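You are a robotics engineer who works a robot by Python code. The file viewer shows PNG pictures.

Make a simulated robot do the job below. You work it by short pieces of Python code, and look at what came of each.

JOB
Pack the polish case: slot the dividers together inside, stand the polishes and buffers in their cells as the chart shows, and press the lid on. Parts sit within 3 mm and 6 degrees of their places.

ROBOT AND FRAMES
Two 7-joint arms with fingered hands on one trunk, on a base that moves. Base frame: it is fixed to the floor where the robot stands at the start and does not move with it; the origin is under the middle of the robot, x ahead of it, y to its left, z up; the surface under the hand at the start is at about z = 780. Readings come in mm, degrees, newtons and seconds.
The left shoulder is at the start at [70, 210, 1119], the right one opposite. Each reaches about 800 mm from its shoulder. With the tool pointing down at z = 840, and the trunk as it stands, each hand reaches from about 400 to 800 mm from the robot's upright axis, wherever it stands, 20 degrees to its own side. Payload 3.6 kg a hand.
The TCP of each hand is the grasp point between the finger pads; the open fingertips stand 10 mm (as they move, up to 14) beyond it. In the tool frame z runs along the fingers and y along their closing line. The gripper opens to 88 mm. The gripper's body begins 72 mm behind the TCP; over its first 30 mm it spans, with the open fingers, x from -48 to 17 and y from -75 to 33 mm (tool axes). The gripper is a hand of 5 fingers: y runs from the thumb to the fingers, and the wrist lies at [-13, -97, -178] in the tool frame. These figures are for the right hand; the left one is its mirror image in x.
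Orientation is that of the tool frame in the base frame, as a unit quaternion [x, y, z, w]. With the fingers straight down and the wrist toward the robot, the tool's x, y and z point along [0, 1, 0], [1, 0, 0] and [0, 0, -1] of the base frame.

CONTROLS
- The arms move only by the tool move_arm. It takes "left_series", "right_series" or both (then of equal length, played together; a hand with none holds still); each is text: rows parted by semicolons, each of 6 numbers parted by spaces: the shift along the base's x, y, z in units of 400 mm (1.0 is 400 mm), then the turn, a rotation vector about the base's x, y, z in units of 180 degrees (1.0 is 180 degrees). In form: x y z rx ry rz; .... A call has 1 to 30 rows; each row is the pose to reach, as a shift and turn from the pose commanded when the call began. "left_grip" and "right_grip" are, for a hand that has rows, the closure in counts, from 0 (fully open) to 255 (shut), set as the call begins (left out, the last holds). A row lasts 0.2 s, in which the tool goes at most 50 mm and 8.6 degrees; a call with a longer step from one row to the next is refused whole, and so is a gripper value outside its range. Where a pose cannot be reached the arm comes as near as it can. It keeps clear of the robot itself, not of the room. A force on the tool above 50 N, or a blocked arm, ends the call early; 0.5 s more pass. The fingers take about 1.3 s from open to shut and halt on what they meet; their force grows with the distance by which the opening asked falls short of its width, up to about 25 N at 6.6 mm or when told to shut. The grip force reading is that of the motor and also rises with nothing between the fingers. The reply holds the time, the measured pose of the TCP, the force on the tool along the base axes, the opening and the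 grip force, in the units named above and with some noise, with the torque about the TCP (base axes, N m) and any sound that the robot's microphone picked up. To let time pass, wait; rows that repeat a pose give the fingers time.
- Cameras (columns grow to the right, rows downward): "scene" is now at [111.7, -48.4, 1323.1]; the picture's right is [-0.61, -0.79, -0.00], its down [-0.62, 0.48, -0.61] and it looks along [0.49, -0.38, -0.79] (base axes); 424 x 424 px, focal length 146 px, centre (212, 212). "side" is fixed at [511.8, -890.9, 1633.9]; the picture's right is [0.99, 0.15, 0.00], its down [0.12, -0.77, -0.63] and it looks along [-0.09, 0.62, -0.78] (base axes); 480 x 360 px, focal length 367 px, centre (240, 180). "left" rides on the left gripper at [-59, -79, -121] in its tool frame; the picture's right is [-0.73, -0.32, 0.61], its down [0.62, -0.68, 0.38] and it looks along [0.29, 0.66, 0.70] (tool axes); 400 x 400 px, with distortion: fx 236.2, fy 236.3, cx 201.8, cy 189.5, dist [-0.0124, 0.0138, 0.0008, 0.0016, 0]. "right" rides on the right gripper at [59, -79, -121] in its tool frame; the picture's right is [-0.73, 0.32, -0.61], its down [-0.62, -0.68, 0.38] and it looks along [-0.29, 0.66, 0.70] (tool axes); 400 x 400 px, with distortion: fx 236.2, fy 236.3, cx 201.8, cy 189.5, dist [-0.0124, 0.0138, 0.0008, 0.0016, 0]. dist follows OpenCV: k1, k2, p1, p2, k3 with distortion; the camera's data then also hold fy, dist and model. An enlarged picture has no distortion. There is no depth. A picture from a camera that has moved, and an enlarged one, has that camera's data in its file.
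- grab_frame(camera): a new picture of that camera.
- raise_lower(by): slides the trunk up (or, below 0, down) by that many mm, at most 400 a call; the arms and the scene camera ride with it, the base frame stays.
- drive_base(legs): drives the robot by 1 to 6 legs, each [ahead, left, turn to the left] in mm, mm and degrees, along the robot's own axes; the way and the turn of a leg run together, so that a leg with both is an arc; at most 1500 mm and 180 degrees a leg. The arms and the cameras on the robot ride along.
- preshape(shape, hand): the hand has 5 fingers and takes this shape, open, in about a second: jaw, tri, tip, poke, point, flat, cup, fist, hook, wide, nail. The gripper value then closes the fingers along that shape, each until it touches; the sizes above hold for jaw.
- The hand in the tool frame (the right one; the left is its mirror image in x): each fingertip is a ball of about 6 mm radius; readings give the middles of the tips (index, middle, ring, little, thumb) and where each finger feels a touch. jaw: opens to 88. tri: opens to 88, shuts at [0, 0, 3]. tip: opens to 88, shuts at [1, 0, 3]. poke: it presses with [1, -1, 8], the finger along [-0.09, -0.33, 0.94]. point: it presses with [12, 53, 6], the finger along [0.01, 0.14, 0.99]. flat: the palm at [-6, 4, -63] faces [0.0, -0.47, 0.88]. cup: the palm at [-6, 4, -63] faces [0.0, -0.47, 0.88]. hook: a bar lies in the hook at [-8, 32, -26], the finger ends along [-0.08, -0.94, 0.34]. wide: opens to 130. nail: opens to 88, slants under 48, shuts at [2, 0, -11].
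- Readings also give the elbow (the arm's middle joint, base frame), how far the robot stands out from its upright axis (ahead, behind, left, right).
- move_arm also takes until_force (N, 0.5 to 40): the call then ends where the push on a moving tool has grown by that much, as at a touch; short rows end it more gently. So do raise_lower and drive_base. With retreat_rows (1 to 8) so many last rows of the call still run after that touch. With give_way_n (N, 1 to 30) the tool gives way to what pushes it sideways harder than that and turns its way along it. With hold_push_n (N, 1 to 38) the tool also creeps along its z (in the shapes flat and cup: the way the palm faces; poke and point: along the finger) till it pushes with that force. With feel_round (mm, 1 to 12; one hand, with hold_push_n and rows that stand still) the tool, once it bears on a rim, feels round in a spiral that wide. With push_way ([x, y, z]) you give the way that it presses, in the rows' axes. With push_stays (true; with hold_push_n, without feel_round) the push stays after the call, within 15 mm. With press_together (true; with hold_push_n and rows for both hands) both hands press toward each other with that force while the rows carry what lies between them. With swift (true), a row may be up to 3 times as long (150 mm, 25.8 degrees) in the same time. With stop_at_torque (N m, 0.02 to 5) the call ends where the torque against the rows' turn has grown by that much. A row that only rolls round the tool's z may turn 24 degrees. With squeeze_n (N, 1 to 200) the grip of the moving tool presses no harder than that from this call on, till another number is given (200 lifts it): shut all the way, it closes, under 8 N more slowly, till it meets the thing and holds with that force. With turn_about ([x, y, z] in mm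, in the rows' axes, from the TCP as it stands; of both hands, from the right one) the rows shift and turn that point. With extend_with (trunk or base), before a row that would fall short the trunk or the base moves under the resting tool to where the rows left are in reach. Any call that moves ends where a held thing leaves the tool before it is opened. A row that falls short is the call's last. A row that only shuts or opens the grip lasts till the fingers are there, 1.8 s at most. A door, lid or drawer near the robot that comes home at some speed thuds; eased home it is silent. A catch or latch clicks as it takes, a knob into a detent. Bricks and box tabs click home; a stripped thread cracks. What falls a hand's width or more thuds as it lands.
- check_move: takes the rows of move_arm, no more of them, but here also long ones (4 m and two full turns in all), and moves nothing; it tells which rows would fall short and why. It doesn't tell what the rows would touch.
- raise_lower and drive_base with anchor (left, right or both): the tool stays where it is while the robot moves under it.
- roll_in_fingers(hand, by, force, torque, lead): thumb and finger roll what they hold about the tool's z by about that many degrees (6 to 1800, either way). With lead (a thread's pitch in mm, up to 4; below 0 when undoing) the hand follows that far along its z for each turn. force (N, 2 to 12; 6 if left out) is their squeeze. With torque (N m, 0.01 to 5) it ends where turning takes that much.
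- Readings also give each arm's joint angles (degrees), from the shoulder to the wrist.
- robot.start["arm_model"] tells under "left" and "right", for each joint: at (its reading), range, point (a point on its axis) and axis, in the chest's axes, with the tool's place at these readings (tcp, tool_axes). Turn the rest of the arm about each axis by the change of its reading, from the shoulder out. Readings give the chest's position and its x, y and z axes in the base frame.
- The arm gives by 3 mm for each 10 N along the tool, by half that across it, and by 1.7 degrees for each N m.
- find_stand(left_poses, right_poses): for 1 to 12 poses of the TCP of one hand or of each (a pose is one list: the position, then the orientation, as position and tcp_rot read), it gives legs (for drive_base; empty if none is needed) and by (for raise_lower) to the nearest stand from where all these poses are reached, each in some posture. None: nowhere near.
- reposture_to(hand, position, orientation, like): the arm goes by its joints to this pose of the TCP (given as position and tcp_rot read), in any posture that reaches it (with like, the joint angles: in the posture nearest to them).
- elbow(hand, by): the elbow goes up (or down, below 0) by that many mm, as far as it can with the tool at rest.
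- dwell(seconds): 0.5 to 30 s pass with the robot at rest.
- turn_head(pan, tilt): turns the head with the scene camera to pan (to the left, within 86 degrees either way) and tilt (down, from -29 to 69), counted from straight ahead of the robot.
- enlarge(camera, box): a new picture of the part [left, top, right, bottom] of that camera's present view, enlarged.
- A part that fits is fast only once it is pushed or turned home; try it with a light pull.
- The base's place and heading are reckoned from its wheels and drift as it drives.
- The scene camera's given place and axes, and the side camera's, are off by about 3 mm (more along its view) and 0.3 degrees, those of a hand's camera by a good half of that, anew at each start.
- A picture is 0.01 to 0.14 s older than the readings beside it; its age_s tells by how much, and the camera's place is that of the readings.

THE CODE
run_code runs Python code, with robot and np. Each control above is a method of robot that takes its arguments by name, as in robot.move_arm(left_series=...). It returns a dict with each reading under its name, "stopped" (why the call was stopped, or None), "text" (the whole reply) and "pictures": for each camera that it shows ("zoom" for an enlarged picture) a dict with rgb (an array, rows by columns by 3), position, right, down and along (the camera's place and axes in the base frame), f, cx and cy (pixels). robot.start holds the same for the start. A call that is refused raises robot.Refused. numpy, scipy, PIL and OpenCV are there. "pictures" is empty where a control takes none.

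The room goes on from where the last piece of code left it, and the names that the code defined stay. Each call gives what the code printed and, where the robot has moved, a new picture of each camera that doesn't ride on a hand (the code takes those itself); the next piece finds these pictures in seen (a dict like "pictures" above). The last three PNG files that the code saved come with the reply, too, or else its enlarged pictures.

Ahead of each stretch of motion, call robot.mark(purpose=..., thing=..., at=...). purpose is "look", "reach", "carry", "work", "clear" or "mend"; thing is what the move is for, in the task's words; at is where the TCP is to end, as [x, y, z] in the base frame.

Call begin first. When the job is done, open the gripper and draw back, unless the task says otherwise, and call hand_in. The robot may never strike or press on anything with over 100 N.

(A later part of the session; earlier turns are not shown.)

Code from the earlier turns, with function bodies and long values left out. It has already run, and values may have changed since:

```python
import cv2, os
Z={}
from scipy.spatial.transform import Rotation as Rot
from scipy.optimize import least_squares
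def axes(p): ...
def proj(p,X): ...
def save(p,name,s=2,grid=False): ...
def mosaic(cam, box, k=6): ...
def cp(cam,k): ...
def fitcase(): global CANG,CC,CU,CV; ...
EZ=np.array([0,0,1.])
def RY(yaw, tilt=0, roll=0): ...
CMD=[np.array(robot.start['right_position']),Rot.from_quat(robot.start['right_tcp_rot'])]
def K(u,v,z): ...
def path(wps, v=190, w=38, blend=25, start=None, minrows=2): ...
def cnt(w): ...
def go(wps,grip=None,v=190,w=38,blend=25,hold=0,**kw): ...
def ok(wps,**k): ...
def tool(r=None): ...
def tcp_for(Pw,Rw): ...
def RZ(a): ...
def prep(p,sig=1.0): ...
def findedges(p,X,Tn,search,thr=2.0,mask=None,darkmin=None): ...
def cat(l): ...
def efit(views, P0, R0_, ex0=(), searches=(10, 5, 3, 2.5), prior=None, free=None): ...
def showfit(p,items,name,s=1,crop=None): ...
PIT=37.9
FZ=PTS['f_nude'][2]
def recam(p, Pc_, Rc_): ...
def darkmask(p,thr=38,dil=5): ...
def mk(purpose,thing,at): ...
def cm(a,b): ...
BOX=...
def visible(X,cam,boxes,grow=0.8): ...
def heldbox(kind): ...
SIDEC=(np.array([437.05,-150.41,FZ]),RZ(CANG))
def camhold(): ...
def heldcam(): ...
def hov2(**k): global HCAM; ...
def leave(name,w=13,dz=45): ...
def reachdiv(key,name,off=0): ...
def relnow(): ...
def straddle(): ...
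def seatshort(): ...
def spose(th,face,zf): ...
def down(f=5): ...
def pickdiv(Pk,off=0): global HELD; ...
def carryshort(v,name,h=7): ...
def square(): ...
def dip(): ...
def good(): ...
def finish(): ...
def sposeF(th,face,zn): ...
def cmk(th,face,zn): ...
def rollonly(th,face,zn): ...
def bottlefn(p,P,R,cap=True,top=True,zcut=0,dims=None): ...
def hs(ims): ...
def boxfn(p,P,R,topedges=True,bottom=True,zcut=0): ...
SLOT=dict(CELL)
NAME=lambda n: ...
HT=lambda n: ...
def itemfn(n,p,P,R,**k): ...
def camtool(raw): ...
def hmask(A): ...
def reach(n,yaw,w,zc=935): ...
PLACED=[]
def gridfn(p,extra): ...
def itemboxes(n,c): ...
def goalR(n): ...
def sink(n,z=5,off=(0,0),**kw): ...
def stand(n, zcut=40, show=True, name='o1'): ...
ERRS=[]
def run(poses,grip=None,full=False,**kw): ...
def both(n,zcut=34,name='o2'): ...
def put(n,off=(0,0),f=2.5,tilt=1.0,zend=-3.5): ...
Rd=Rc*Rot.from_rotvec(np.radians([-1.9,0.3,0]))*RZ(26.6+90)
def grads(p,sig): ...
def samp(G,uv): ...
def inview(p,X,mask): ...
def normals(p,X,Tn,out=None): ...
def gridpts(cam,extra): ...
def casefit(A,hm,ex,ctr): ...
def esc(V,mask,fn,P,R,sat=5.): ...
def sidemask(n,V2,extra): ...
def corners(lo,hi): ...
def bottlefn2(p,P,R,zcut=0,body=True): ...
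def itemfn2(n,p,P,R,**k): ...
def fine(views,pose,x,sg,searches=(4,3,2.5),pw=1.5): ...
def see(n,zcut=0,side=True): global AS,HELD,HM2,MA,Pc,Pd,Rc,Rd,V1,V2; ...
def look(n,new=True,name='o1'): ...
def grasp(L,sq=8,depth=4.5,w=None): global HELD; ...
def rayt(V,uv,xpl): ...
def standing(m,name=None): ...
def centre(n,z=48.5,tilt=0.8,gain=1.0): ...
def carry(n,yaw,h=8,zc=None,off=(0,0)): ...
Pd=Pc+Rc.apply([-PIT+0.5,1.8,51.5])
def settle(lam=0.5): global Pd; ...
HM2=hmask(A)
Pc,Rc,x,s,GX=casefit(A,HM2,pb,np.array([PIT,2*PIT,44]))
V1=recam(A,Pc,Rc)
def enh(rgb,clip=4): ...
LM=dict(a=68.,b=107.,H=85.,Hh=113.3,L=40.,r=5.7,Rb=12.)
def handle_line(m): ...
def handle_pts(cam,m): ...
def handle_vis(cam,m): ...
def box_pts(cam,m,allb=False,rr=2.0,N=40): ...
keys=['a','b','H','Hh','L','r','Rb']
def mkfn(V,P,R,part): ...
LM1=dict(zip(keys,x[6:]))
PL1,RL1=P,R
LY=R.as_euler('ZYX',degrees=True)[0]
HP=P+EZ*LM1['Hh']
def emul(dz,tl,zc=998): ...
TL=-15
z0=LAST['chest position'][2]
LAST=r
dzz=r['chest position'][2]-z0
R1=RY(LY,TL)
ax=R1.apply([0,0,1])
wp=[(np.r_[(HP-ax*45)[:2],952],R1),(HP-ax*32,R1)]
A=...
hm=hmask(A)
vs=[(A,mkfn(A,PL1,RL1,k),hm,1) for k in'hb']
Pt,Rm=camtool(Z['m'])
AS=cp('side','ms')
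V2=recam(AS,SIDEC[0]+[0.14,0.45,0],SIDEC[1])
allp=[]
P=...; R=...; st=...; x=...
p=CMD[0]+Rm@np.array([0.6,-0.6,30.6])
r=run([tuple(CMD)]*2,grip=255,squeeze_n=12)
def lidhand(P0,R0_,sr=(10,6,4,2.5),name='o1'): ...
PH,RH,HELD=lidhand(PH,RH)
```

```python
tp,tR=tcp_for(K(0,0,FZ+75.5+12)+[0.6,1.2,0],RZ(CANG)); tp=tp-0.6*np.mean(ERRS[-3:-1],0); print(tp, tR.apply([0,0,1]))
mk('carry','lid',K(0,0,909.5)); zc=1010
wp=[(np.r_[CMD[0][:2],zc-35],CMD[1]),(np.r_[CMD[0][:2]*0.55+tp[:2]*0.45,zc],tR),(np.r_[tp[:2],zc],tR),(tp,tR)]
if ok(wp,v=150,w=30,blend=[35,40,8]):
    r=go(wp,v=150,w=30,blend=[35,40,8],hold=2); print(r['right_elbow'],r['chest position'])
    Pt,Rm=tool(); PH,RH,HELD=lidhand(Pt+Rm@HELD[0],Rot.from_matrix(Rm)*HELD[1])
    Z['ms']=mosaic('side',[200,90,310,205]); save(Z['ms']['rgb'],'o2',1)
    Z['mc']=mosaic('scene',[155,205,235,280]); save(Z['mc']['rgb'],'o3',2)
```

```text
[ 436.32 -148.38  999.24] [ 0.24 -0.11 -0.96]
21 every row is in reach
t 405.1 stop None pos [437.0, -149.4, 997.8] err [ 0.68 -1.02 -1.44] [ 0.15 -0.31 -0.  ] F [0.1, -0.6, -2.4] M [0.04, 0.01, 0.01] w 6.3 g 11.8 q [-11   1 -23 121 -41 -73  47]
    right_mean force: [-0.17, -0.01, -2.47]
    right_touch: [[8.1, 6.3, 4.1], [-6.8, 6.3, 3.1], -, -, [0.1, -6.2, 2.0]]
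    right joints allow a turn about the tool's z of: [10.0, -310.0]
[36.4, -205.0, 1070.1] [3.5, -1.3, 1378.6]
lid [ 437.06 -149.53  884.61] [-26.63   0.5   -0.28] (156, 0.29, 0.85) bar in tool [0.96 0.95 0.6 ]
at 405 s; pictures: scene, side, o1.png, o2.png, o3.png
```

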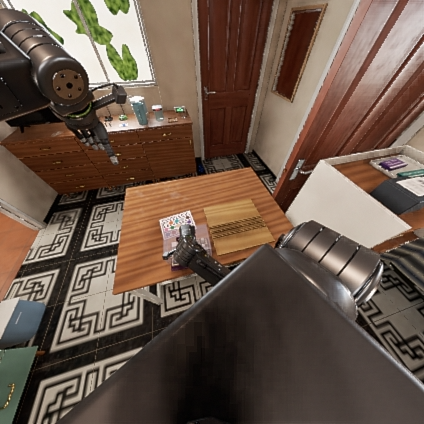

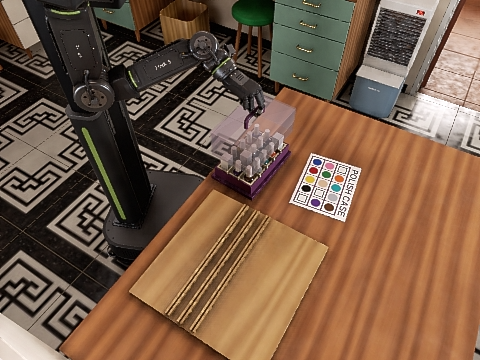

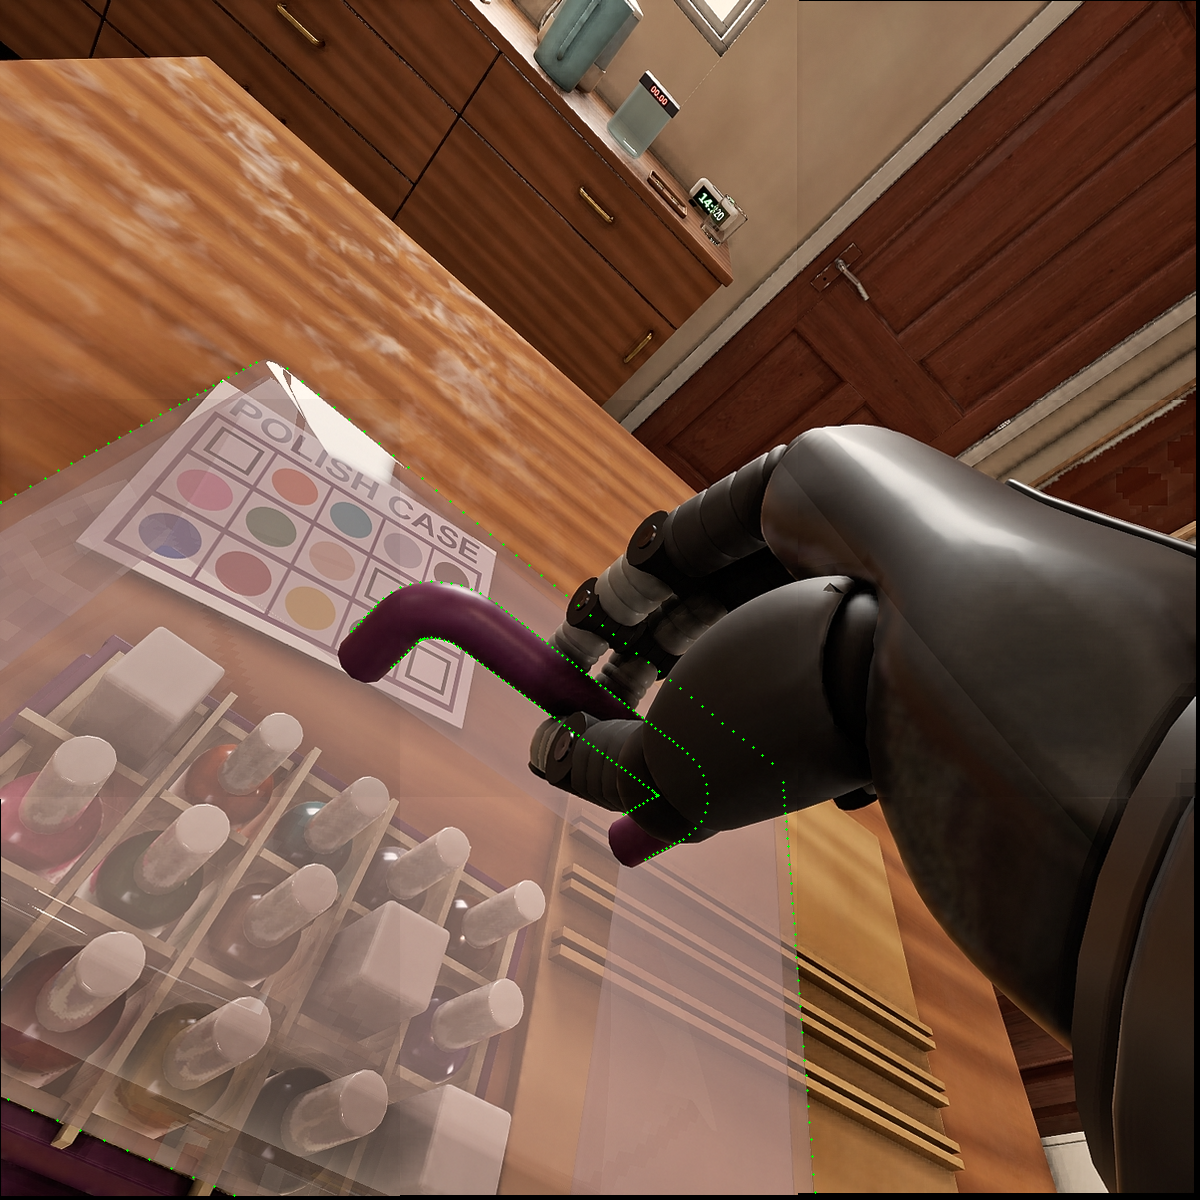

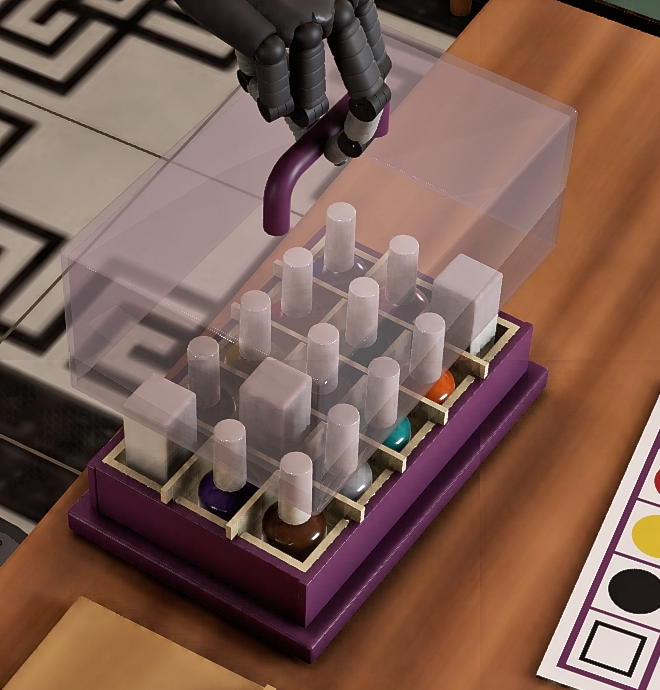

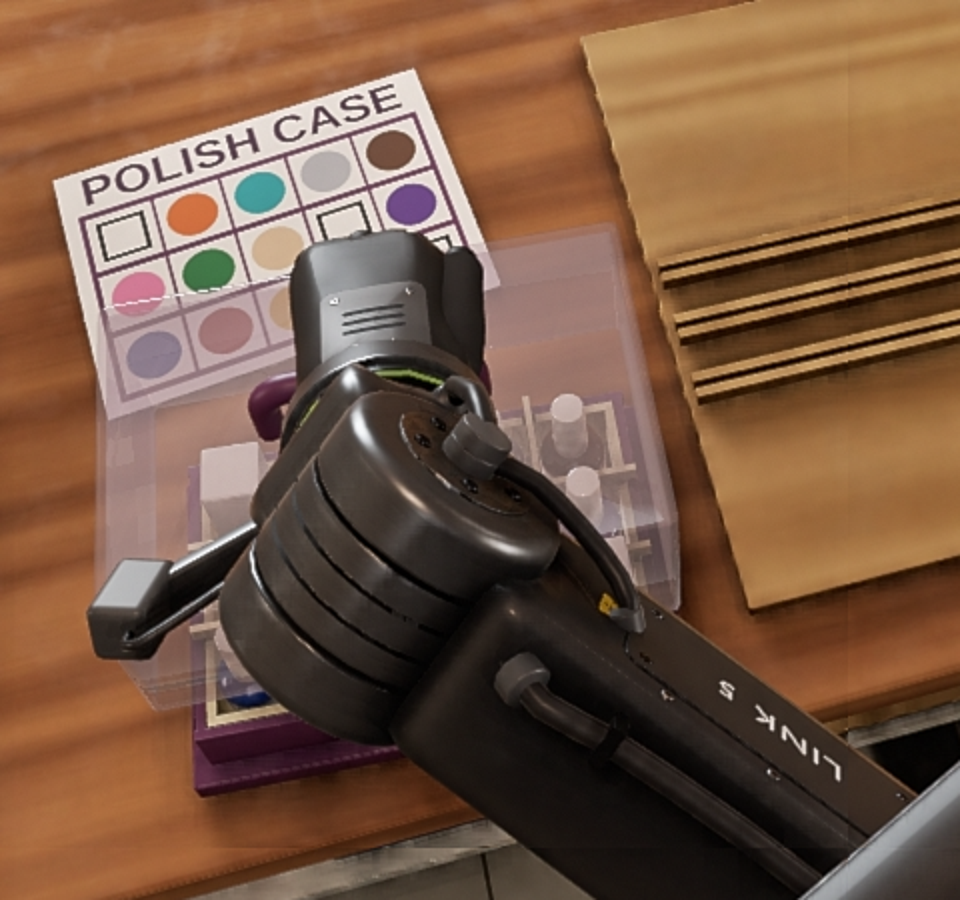

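```python
def seelid(held=True,P0=None,R0_=None):
    global Pc,Rc,Pd,Rd,HELD,V1,V2,AS,HM2
    Z['m']=mosaic('right',[0,0,400,400],k=3); A=cp('right','m'); HM2=hm=hmask(A); Pt,Rm=camtool(Z['m'])
    P,R=(Pt+Rm@HELD[0],Rot.from_matrix(Rm)*HELD[1]) if P0 is None else (P0,R0_)
    pb=sum([itemboxes(m,np.array([SLOT[m][0]*PIT,SLOT[m][1]*PIT,0])) for m in PLACED],[])
    mm=np.zeros(hm.shape,np.uint8)
    for u,v in proj(A,P+R.apply(handle_line(LM)[0])): cv2.circle(mm,(int(u),int(v)),36,1,-1)
    Pc,Rc,x,s,GX=casefit(A,hm|(mm>0),pb,np.array([0,0,44.])); print('case',x,s,len(GX))
    V1=recam(A,Pc,Rc); Z['ms']=mosaic('side',[200,90,310,205]); AS=cp('side','ms'); V2=recam(AS,SIDEC[0]+[0.14,0.45,0],SIDEC[1]); m2=darkmask(AS,dil=5)
    Pr,Rr=Rc.inv().apply(P-Pc),Rc.inv()*R; g=np.array([0,0,LM['Hh']]); G=Pr+Rr.apply(g); sg=np.array([2,2,2,2,2,2.]); out={}
    def pose(x): R_=Rot.from_rotvec(np.radians(x[3:]))*Rr; return G+x[:3]-R_.apply(g),R_
    def allfn(V):
        a,b=mkfn(V,Pr,Rr,'h')(()),mkfn(V,Pr,Rr,'b')(()); XT=(np.vstack([a[0],b[0]]),np.vstack([a[1],b[1]])); return lambda e:XT
    f1,f2=allfn(V1),allfn(V2)
    x1,st=fine([(V1,f1,hm)],pose,np.zeros(6),sg,searches=(7,5,3,2.5)); P_,R_=pose(x1); print('hand',P_,'yaw,pitch,roll',R_.as_euler('ZYX',degrees=True),st); out['hand']=(P_,R_)
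    x2,st=fine([(V2,f2,m2)],lambda y:pose(x1+y),np.zeros(6),np.array([2,2,.01,.01,.01,1]),searches=(5,3,2.5)); P_,R_=pose(x1+x2); print('side',P_,'yaw,pitch,roll',R_.as_euler('ZYX',degrees=True),st); out['side']=(P_,R_)
    x,st=fine([(V1,f1,hm),(V2,f2,m2)],pose,x1+x2/2,sg,searches=(5,4,3,2.5)); P_,R_=pose(x); print('two ',P_,'yaw,pitch,roll',R_.as_euler('ZYX',degrees=True),st); out['two']=(P_,R_)
    Pd,Rd=Pc+Rc.apply(P_),Rc*R_
    if held: HELD=(Rm.T@(Pd-Pt),Rot.from_matrix(Rm).inv()*Rd); print('bar in tool',HELD[0]+HELD[1].apply(g))
    showfit(V1,[P_+R_.apply(f1(())[0]),GX],'o1',1,(0,300,900,1200)); showfit(V2,[P_+R_.apply(f2(())[0]),GX],'o2',2)
    return out
O=seelid()
```

```text
case [-0.61 -2.48 -0.36  0.    0.01 -0.  ] 0.54 351
hand [-0.32  1.61 88.45] yaw,pitch,roll [-0.01  0.94 -0.5 ] ((151,), 0.29, 0.86)
side [-0.85 -0.08 88.45] yaw,pitch,roll [-0.06  0.94 -0.5 ] ((195,), 0.53, 0.72)
two  [-0.23  1.54 88.37] yaw,pitch,roll [ 0.19  0.99 -0.53] ((150, 131), 0.45, 0.69)
bar in tool [0.97 1.1  0.75]
at 405 s; pictures: o1.png, o2.png
```

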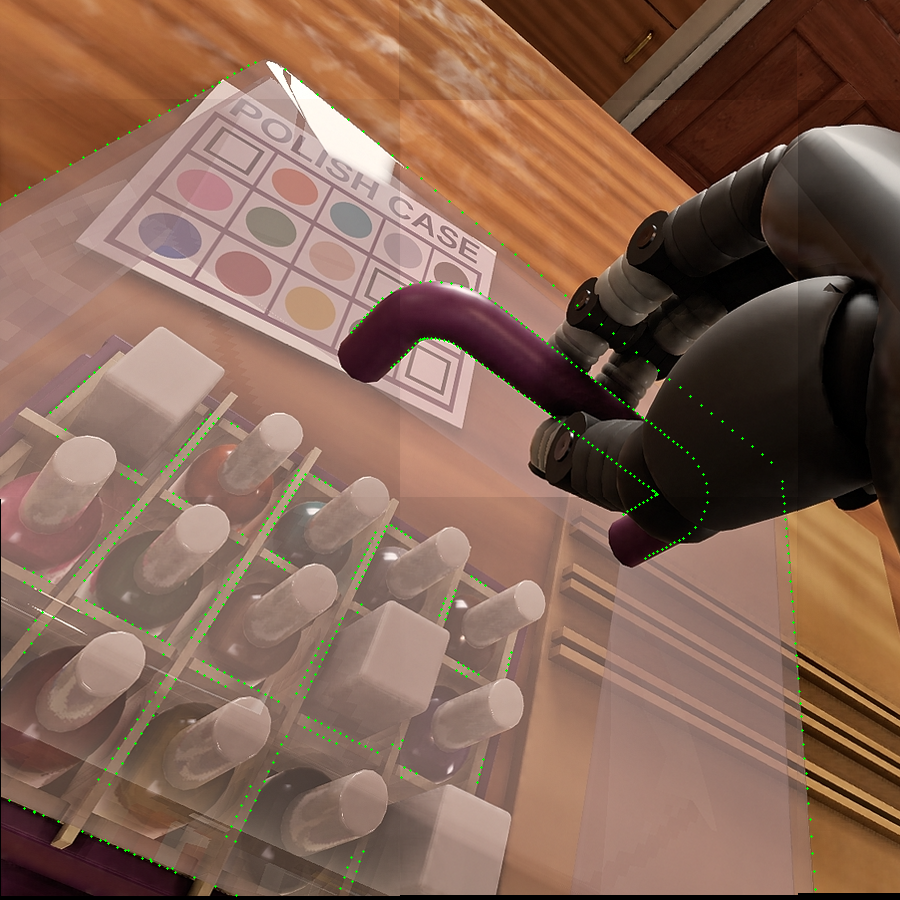

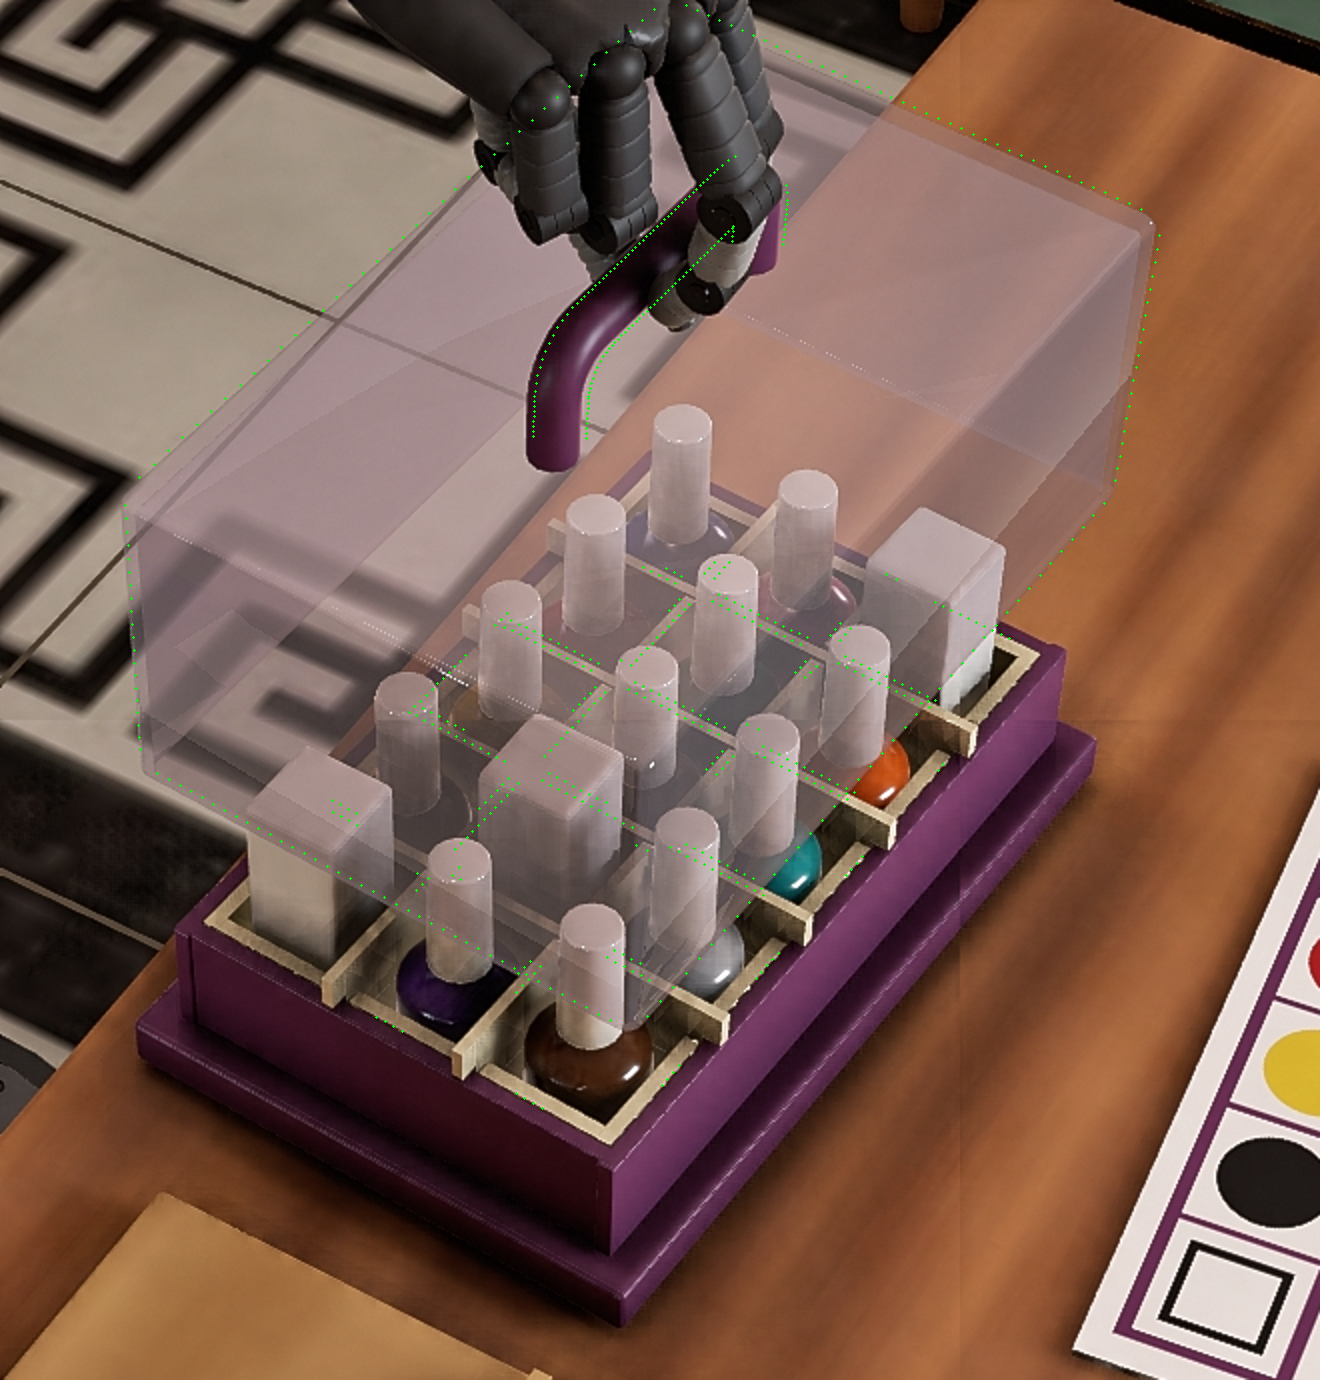

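```python
Pd=Pc+Rc.apply([-0.55,0.7,88.0]); Rd=Rc*Rot.from_euler('ZYX',[0.05,0.6,-0.35],degrees=True)
w=cm(np.array([0,0,49.5]),Rot.identity()); ps=path([w],v=50,w=15); r=run(ps+[ps[-1]]*2)
O=seelid()
```

```text
t 407.0 stop None pos [433.9, -151.7, 959.8] err [-1.56 -2.36 -0.95] [ 0.16 -0.14 -0.01] F [0.6, 0.9, -2.9] M [0.0, -0.01, -0.02] w 6.3 g 12.2 q [-13   2 -22 114 -43 -66  53]
    right_mean force: [0.02, 0.16, -2.96]
    right_touch: [[7.2, 5.8, 2.9], [-6.3, 5.8, 2.7], -, -, [-0.2, -6.0, 2.4]]
    right joints allow a turn about the tool's z of: [20.0, -300.0]
case [-0.56 -0.8  -0.75  0.    0.05  0.04] 0.52 314
hand [-0.6  -1.45 49.64] yaw,pitch,roll [-0.19  0.68 -0.25] ((146,), 0.28, 0.89)
side [-0.47 -3.26 49.64] yaw,pitch,roll [-0.02  0.68 -0.25] ((206,), 0.57, 0.8)
two  [-0.32 -2.14 49.6 ] yaw,pitch,roll [0.11 0.44 0.4 ] ((98, 199), 0.44, 0.76)
bar in tool [-0.52  0.74  0.56]
at 407 s; pictures: scene, side, o1.png, o2.png
```

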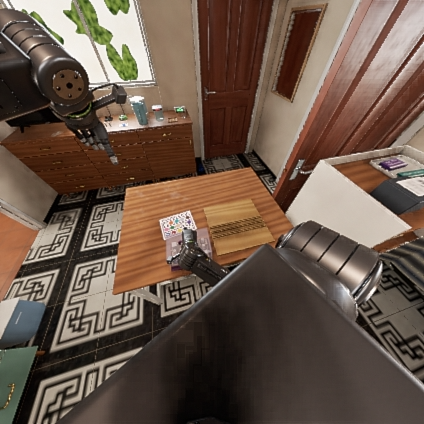

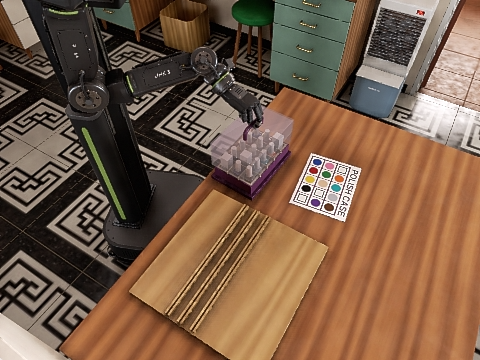

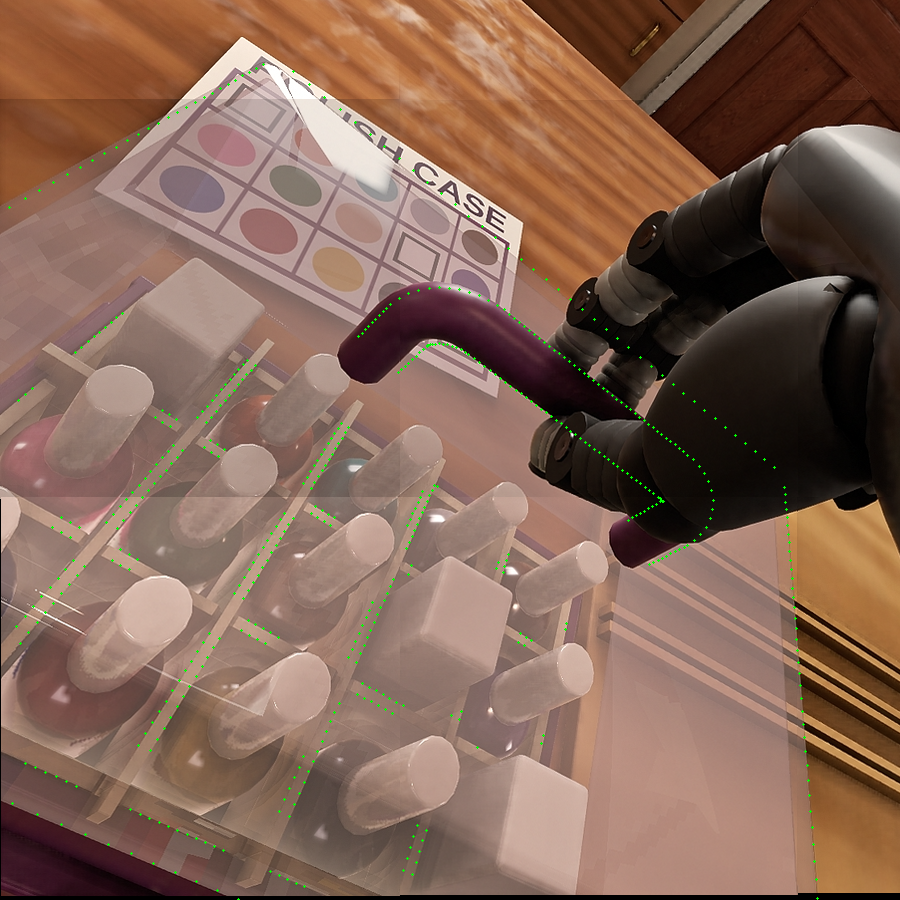

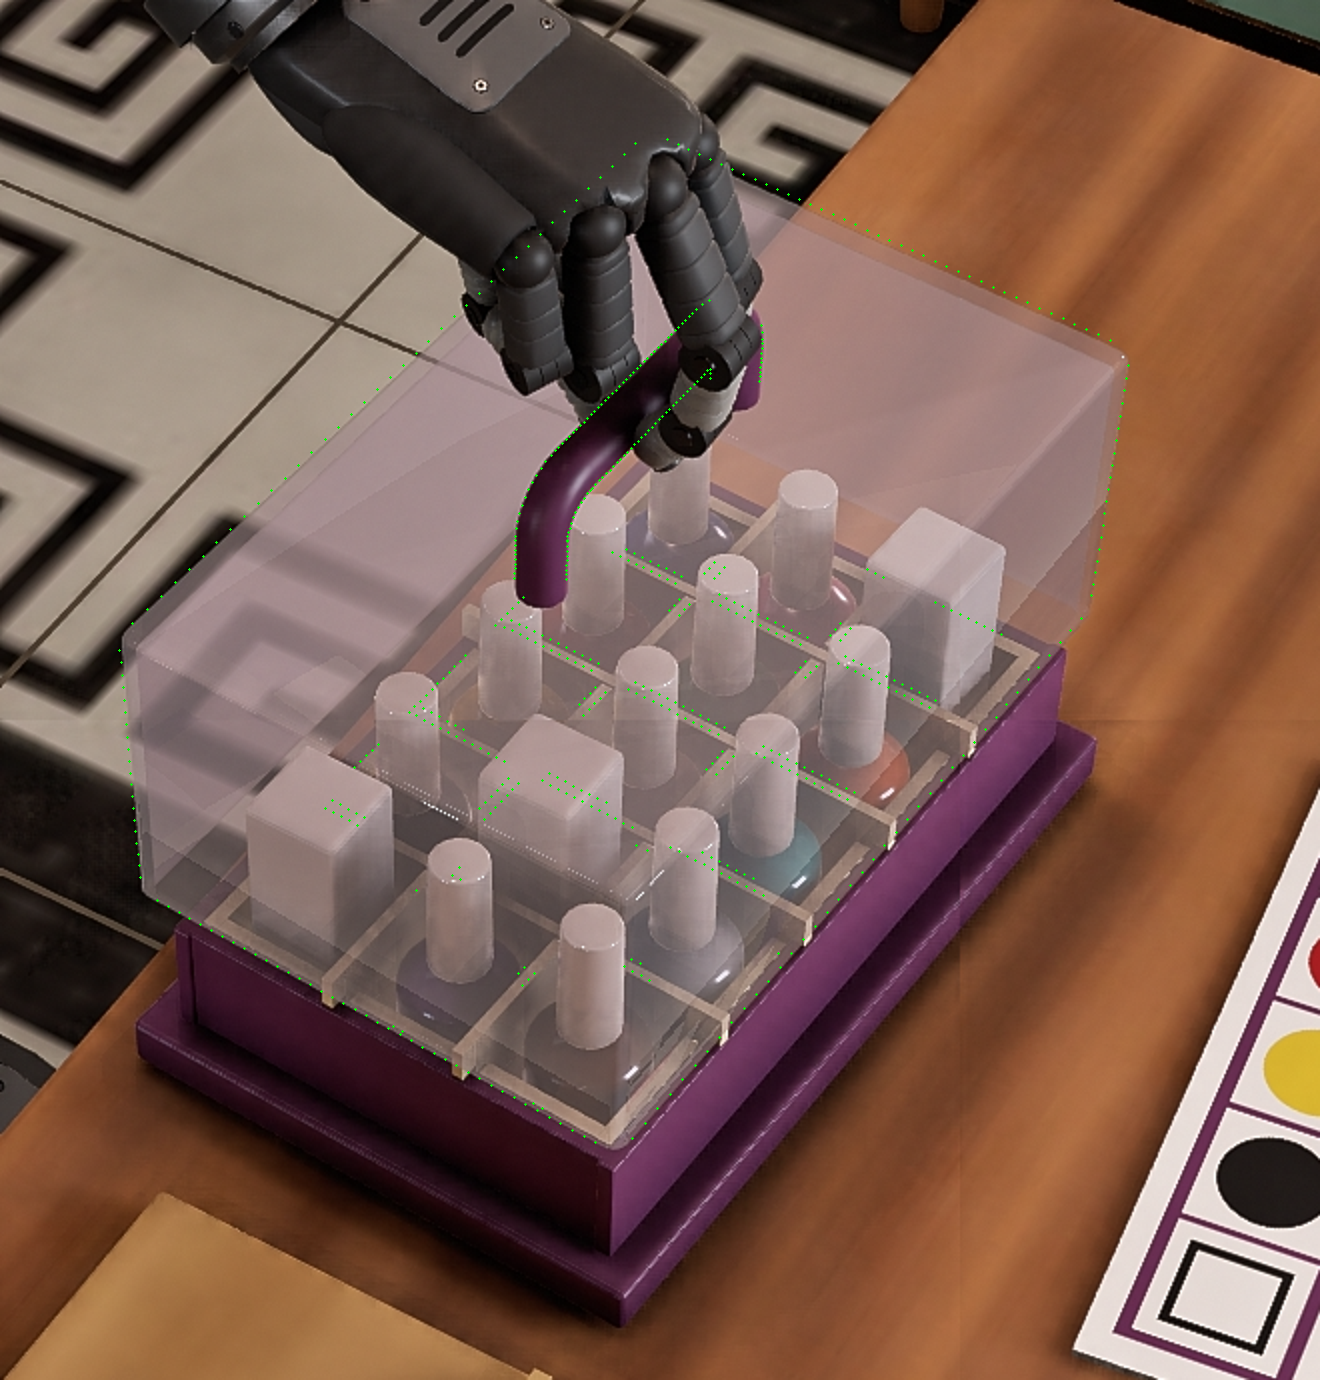

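```python
IPOS={'B1':(-0.2,-1.2,1.4),'purple':(1.3,-0.1,0),'brown':(.2,1.,0),'black':(-2.1,-1.4,0),'B3':(.3,1.2,2),'grey':(1.2,.6,0),'yellow':(.3,.6,0),'nude':(2.1,1.3,0),'teal':(.2,-.8,0),'red':(.2,-.4,0),'green':(.6,1.,0),'orange':(2.1,-.9,0),'blue':(-.6,1.7,0),'pink':(.5,-.1,0),'B2':(-.3,.7,-1)}
def caseset(V):
    pball={k:itemboxes(k,np.array([SLOT[k][0]*PIT,SLOT[k][1]*PIT,0])) for k in PLACED}; pb=sum(pball.values(),[])
    X,Tn,O=gridpts(V['position'],pb); L=[(X,Tn,np.full(len(X),-1))]
    for q,m in enumerate(PLACED):
        c=np.array([SLOT[m][0]*PIT+IPOS[m][0],SLOT[m][1]*PIT+IPOS[m][1],-0.4]); R=RZ(IPOS[m][2]); X,Tn=itemfn2(m,V,c,R,zcut=46)(()); X,Tn=c+R.apply(X),R.apply(Tn)
        k=visible(X,V['position'],sum([v for kk,v in pball.items() if kk!=m],[])+BOX,grow=0.5)&(X[:,2]>45); L.append((X[k][::2],Tn[k][::2],np.full(len(X[k][::2]),q)))
    return [np.concatenate([l[i] for l in L]) for i in range(3)]
def movecam(V,y):
    q=dict(V); q['position']=V['position']+y[:3]; q['right'],q['down'],q['along']=Rot.from_rotvec(np.radians(y[3:])).apply(axes(V)); return q
def joint(views,P0,R0_,srs=(5,4,3,2.5),verbose=True):
    # views: (pic in case frame, mask, camera prior sigmas)
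    g=np.array([0,0,LM['Hh']/2]); nv=len(views); x=np.zeros(6+6*nv+30); sg=np.r_[[4]*3,[2]*3,np.concatenate([v[2] for v in views]),[0.4]*30]; sets=[]
    for V,mask,_ in views:
        prep(V); a,b=mkfn(V,P0,R0_,'h')(()),mkfn(V,P0,R0_,'b')(()); mm=np.zeros(mask.shape,np.uint8); C=P0+R0_.apply(handle_line(LM)[0])
        for (u,v),c in zip(proj(V,C),C): cv2.circle(mm,(int(u),int(v)),int(V['f']*8/np.linalg.norm(c-V['position']))+2,1,-1)
        sets.append((caseset(V),(np.vstack([a[0],b[0]]),np.vstack([a[1],b[1]])),mask|(mm>0)))
    def lid(x): R=Rot.from_rotvec(np.radians(x[3:6]))*R0_; return P0+R0_.apply(g)+x[:3]-R.apply(g),R
    def pts(x,k):
        (X,Tn,I),(Y,Ty),_=sets[k]; D=np.vstack([np.c_[x[-30:].reshape(15,2),np.zeros(15)],np.zeros(3)]); P,R=lid(x)
        return movecam(views[k][0],x[6+6*k:12+6*k]),X+D[I],Tn,P+R.apply(Y),R.apply(Ty)
    for sr in srs:
        data=[]; fs=max(0.6,sr/5)
        for k in range(nv):
            V,X,Tn,Y,Ty=pts(x,k); data.append((findedges(V,X,Tn,min(sr,3.5),thr=1.2,mask=sets[k][2]),findedges(V,Y,Ty,sr,thr=1.2,mask=views[k][1])))
        def raw(x):
            o=[]
            for k in range(nv):
                V,X,Tn,Y,Ty=pts(x,k)
                for W,(q,n,gd) in zip((X,Y),data[k]): o.append(((proj(V,W[gd])-q[gd])*n[gd]).sum(1) if gd.any() else np.zeros(0))
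            return o
        def res(x): r=np.concatenate(raw(x)); return np.r_[np.sign(r)*fs*np.sqrt(np.log1p((r/fs)**2)),1.0*x/sg]
        x=least_squares(res,x,x_scale=sg,max_nfev=25).x
    P,R=lid(x); print('joint lid',P,R.as_euler('ZYX',degrees=True),[(len(r),round(float(np.median(np.abs(r))),2)) for r in raw(x) if len(r)])
    if verbose:
        for k in range(nv): print('  cam',x[6+6*k:12+6*k])
    return P,R,x,[pts(x,k) for k in range(nv)]
Ph,Rh=O['hand']; views=[(V1,HM2,[3,3,3,.6,.6,.6]),(V2,darkmask(AS,dil=5),[1,1,1,.05,.05,.05])]
for P0,R0_ in(O['hand'],(Ph+[0,-0.8,-0.8],Rh),O['two']):
    P,R,x,pp=joint(views,P0,R0_)
showfit(pp[0][0],[pp[0][1],pp[0][3]],'o1',1,(0,300,900,1200)); showfit(pp[1][0],[pp[1][1],pp[1][3]],'o2',2)
```

```text
joint lid [-0.28 -1.64 49.07] [ 0.03  0.2  -0.19] [(877, 0.19), (146, 0.34), (684, 0.27), (208, 0.21)]
  cam [-1.69 -0.7  -1.29  0.14 -0.52  0.06]
  cam [ 0.62 -0.22  0.35  0.02  0.05 -0.03]
joint lid [-0.28 -1.64 49.08] [ 0.03  0.2  -0.19] [(877, 0.19), (146, 0.34), (683, 0.27), (208, 0.22)]
  cam [-1.69 -0.71 -1.29  0.14 -0.51  0.06]
  cam [ 0.63 -0.22  0.36  0.02  0.05 -0.03]
joint lid [-0.28 -1.63 49.09] [ 0.02  0.2  -0.18] [(880, 0.19), (146, 0.34), (682, 0.27), (208, 0.2)]
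  cam [-1.68 -0.73 -1.27  0.14 -0.51  0.06]
  cam [ 0.6  -0.25  0.38  0.02  0.04 -0.03]
at 407 s; pictures: o1.png, o2.png
```

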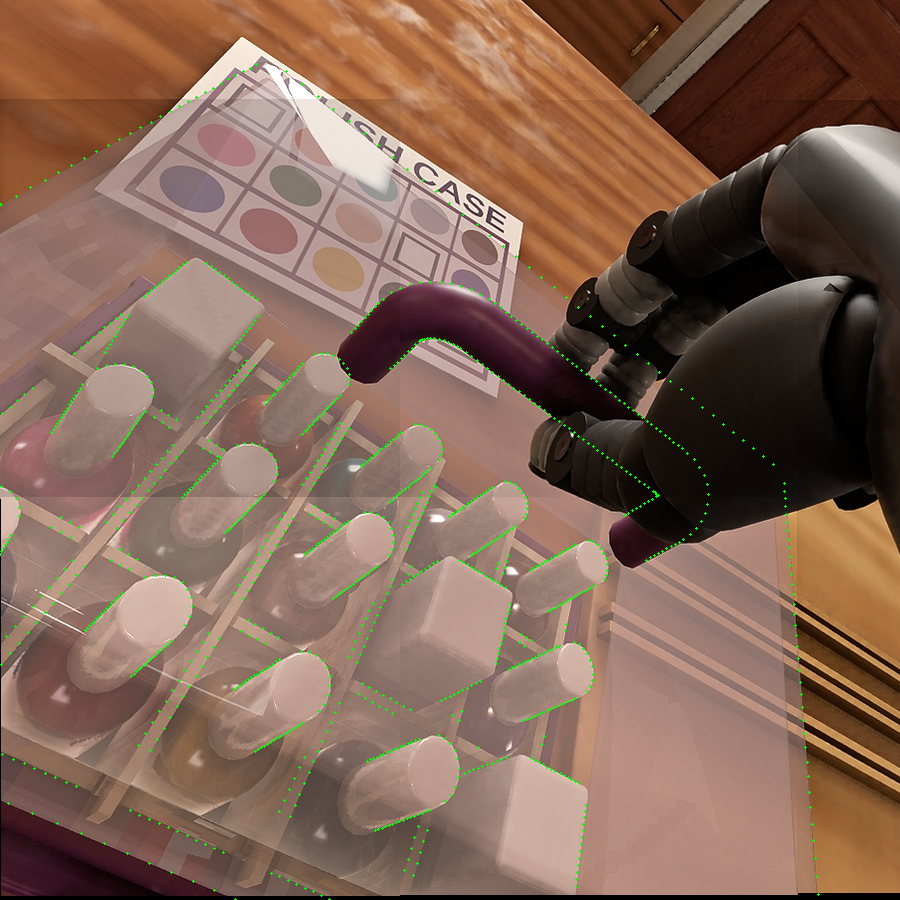

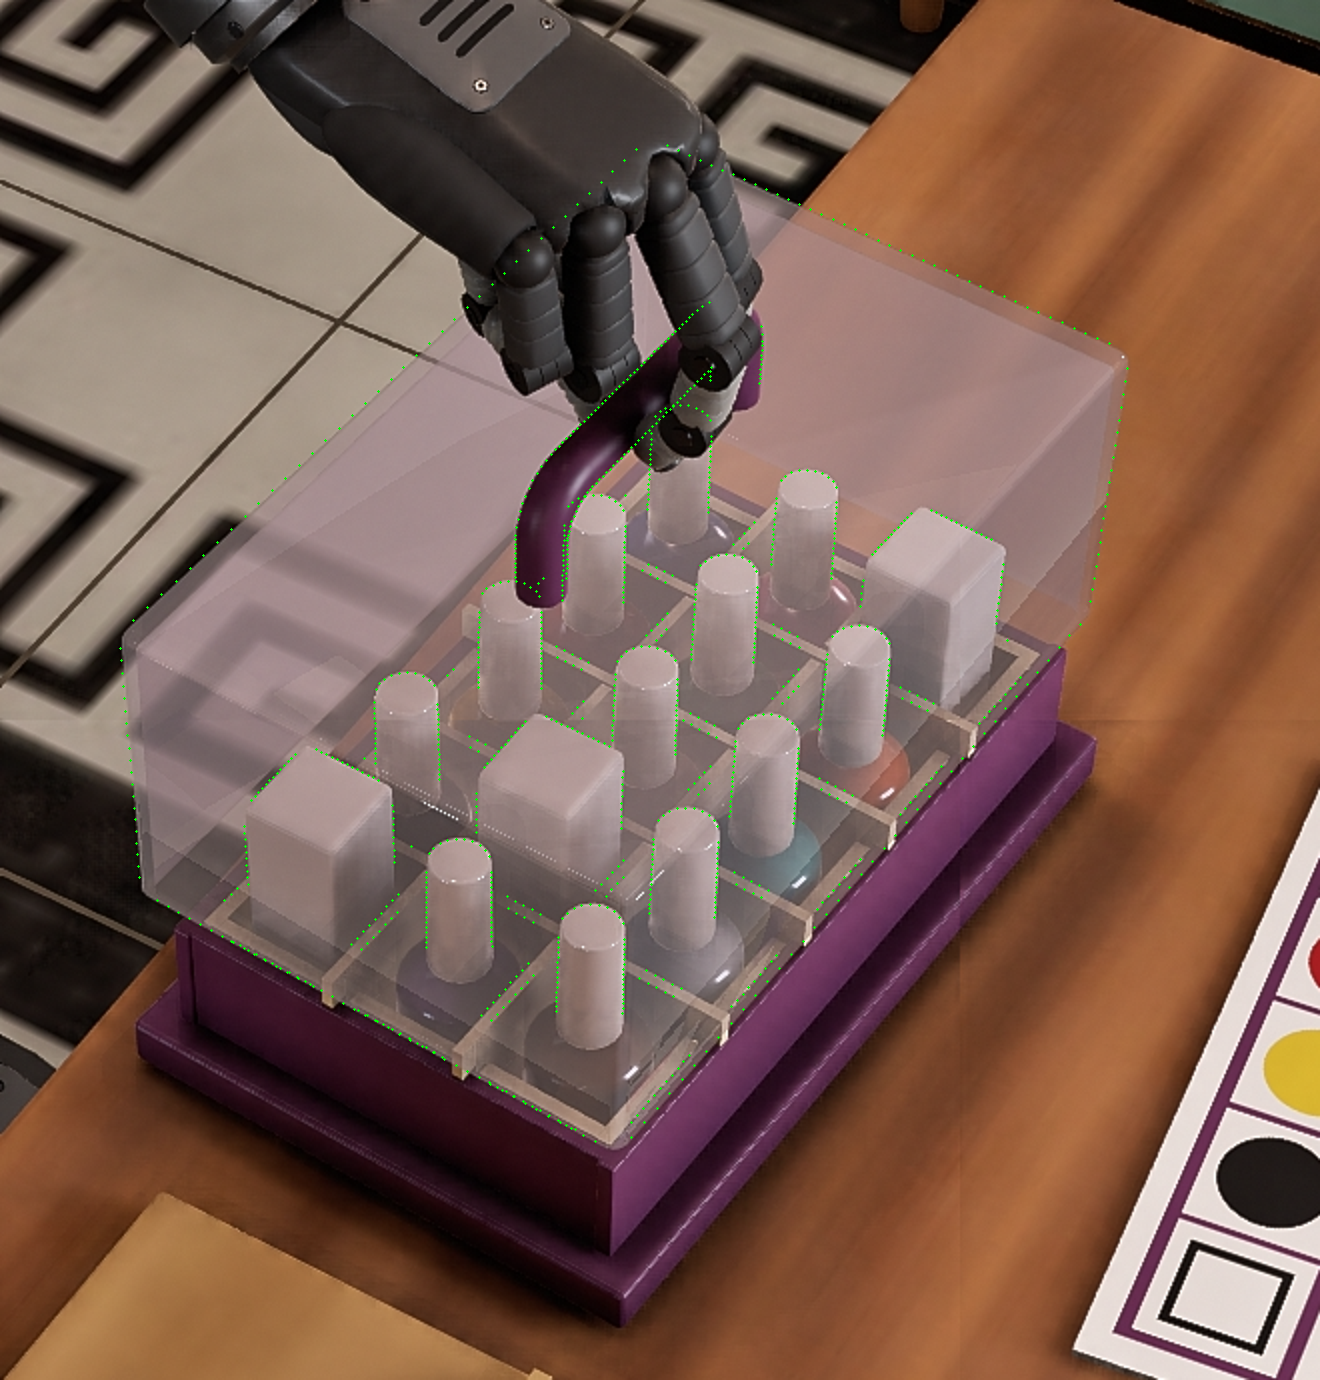

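```python
Pd,Rd=Pc+Rc.apply(P),Rc*R; Pt,Rm=camtool(Z['m']); HELD=(Rm.T@(Pc+Rc.apply(O['hand'][0])-Pt),Rot.from_matrix(Rm).inv()*Rc*O['hand'][1])
w1=cm(np.array([-0.05,-0.15,47.5]),Rot.identity()); w2=cm(np.array([-0.05,-0.15,37.5]),Rot.identity())
d=w2[0]-w1[0]; ps=[(CMD[0]*0.4+w1[0]*0.6,w1[1]),w1]+[(w1[0]+d*t,w1[1]) for t in(0.12,0.35,0.6,0.85,1.0)]
r=run(ps,until_force=1.8)
def lidnow(held=True,P0=None,R0_=None):
    global Pd,Rd,HELD
    import io,contextlib
    with contextlib.redirect_stdout(io.StringIO()): O=seelid(held,P0,R0_)
    print('hand',O['hand'][0],O['hand'][1].as_euler('ZYX',degrees=True))
    if held: Pt,Rm=camtool(Z['m']); HELD=(Rm.T@(Pc+Rc.apply(O['hand'][0])-Pt),Rot.from_matrix(Rm).inv()*Rc*O['hand'][1]); print('bar in tool',HELD[0]+HELD[1].apply([0,0,LM['Hh']]))
    P,R,x,pp=joint([(V1,HM2,[3,3,3,.6,.6,.6]),(V2,darkmask(AS,dil=5),[1,1,1,.05,.05,.05])],O['hand'][0]+[0,-.5,-.5],O['hand'][1],srs=(6,4,3,2.5))
    Pd,Rd=Pc+Rc.apply(P),Rc*R
    showfit(pp[0][0],[pp[0][3]],'o1',1,(0,300,900,1200)); showfit(pp[1][0],[pp[1][3]],'o2',2,(40,130,600,690)); return P,R,x
P,R,x=lidnow()
```

```text
t 409.1 stop None pos [434.3, -149.4, 947.4] err [-1.6  -1.14 -1.76] [0.09 0.12 0.01] F [0.4, -0.8, -2.7] M [-0.01, -0.04, -0.02] w 6.3 g 12.0 q [-12   5 -25 112 -43 -66  57]
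    right_touch: [[8.4, 5.7, 3.2], [-6.8, 6.1, 1.9], -, -, [0.9, -6.4, 2.0]]
    right joints allow a turn about the tool's z of: [20.0, -300.0]
hand [-0.28  1.99 38.39] [-0.83  0.19  0.31]
bar in tool [1.61 0.83 0.51]
joint lid [ 0.16  1.82 38.02] [-0.76 -0.35  0.36] [(849, 0.21), (145, 0.36), (668, 0.29), (209, 0.19)]
  cam [-1.54 -0.6  -1.21  0.09 -0.51  0.1 ]
  cam [ 0.88 -0.68  0.64  0.03  0.04 -0.02]
at 409 s; pictures: scene, side, o1.png, o2.png
```

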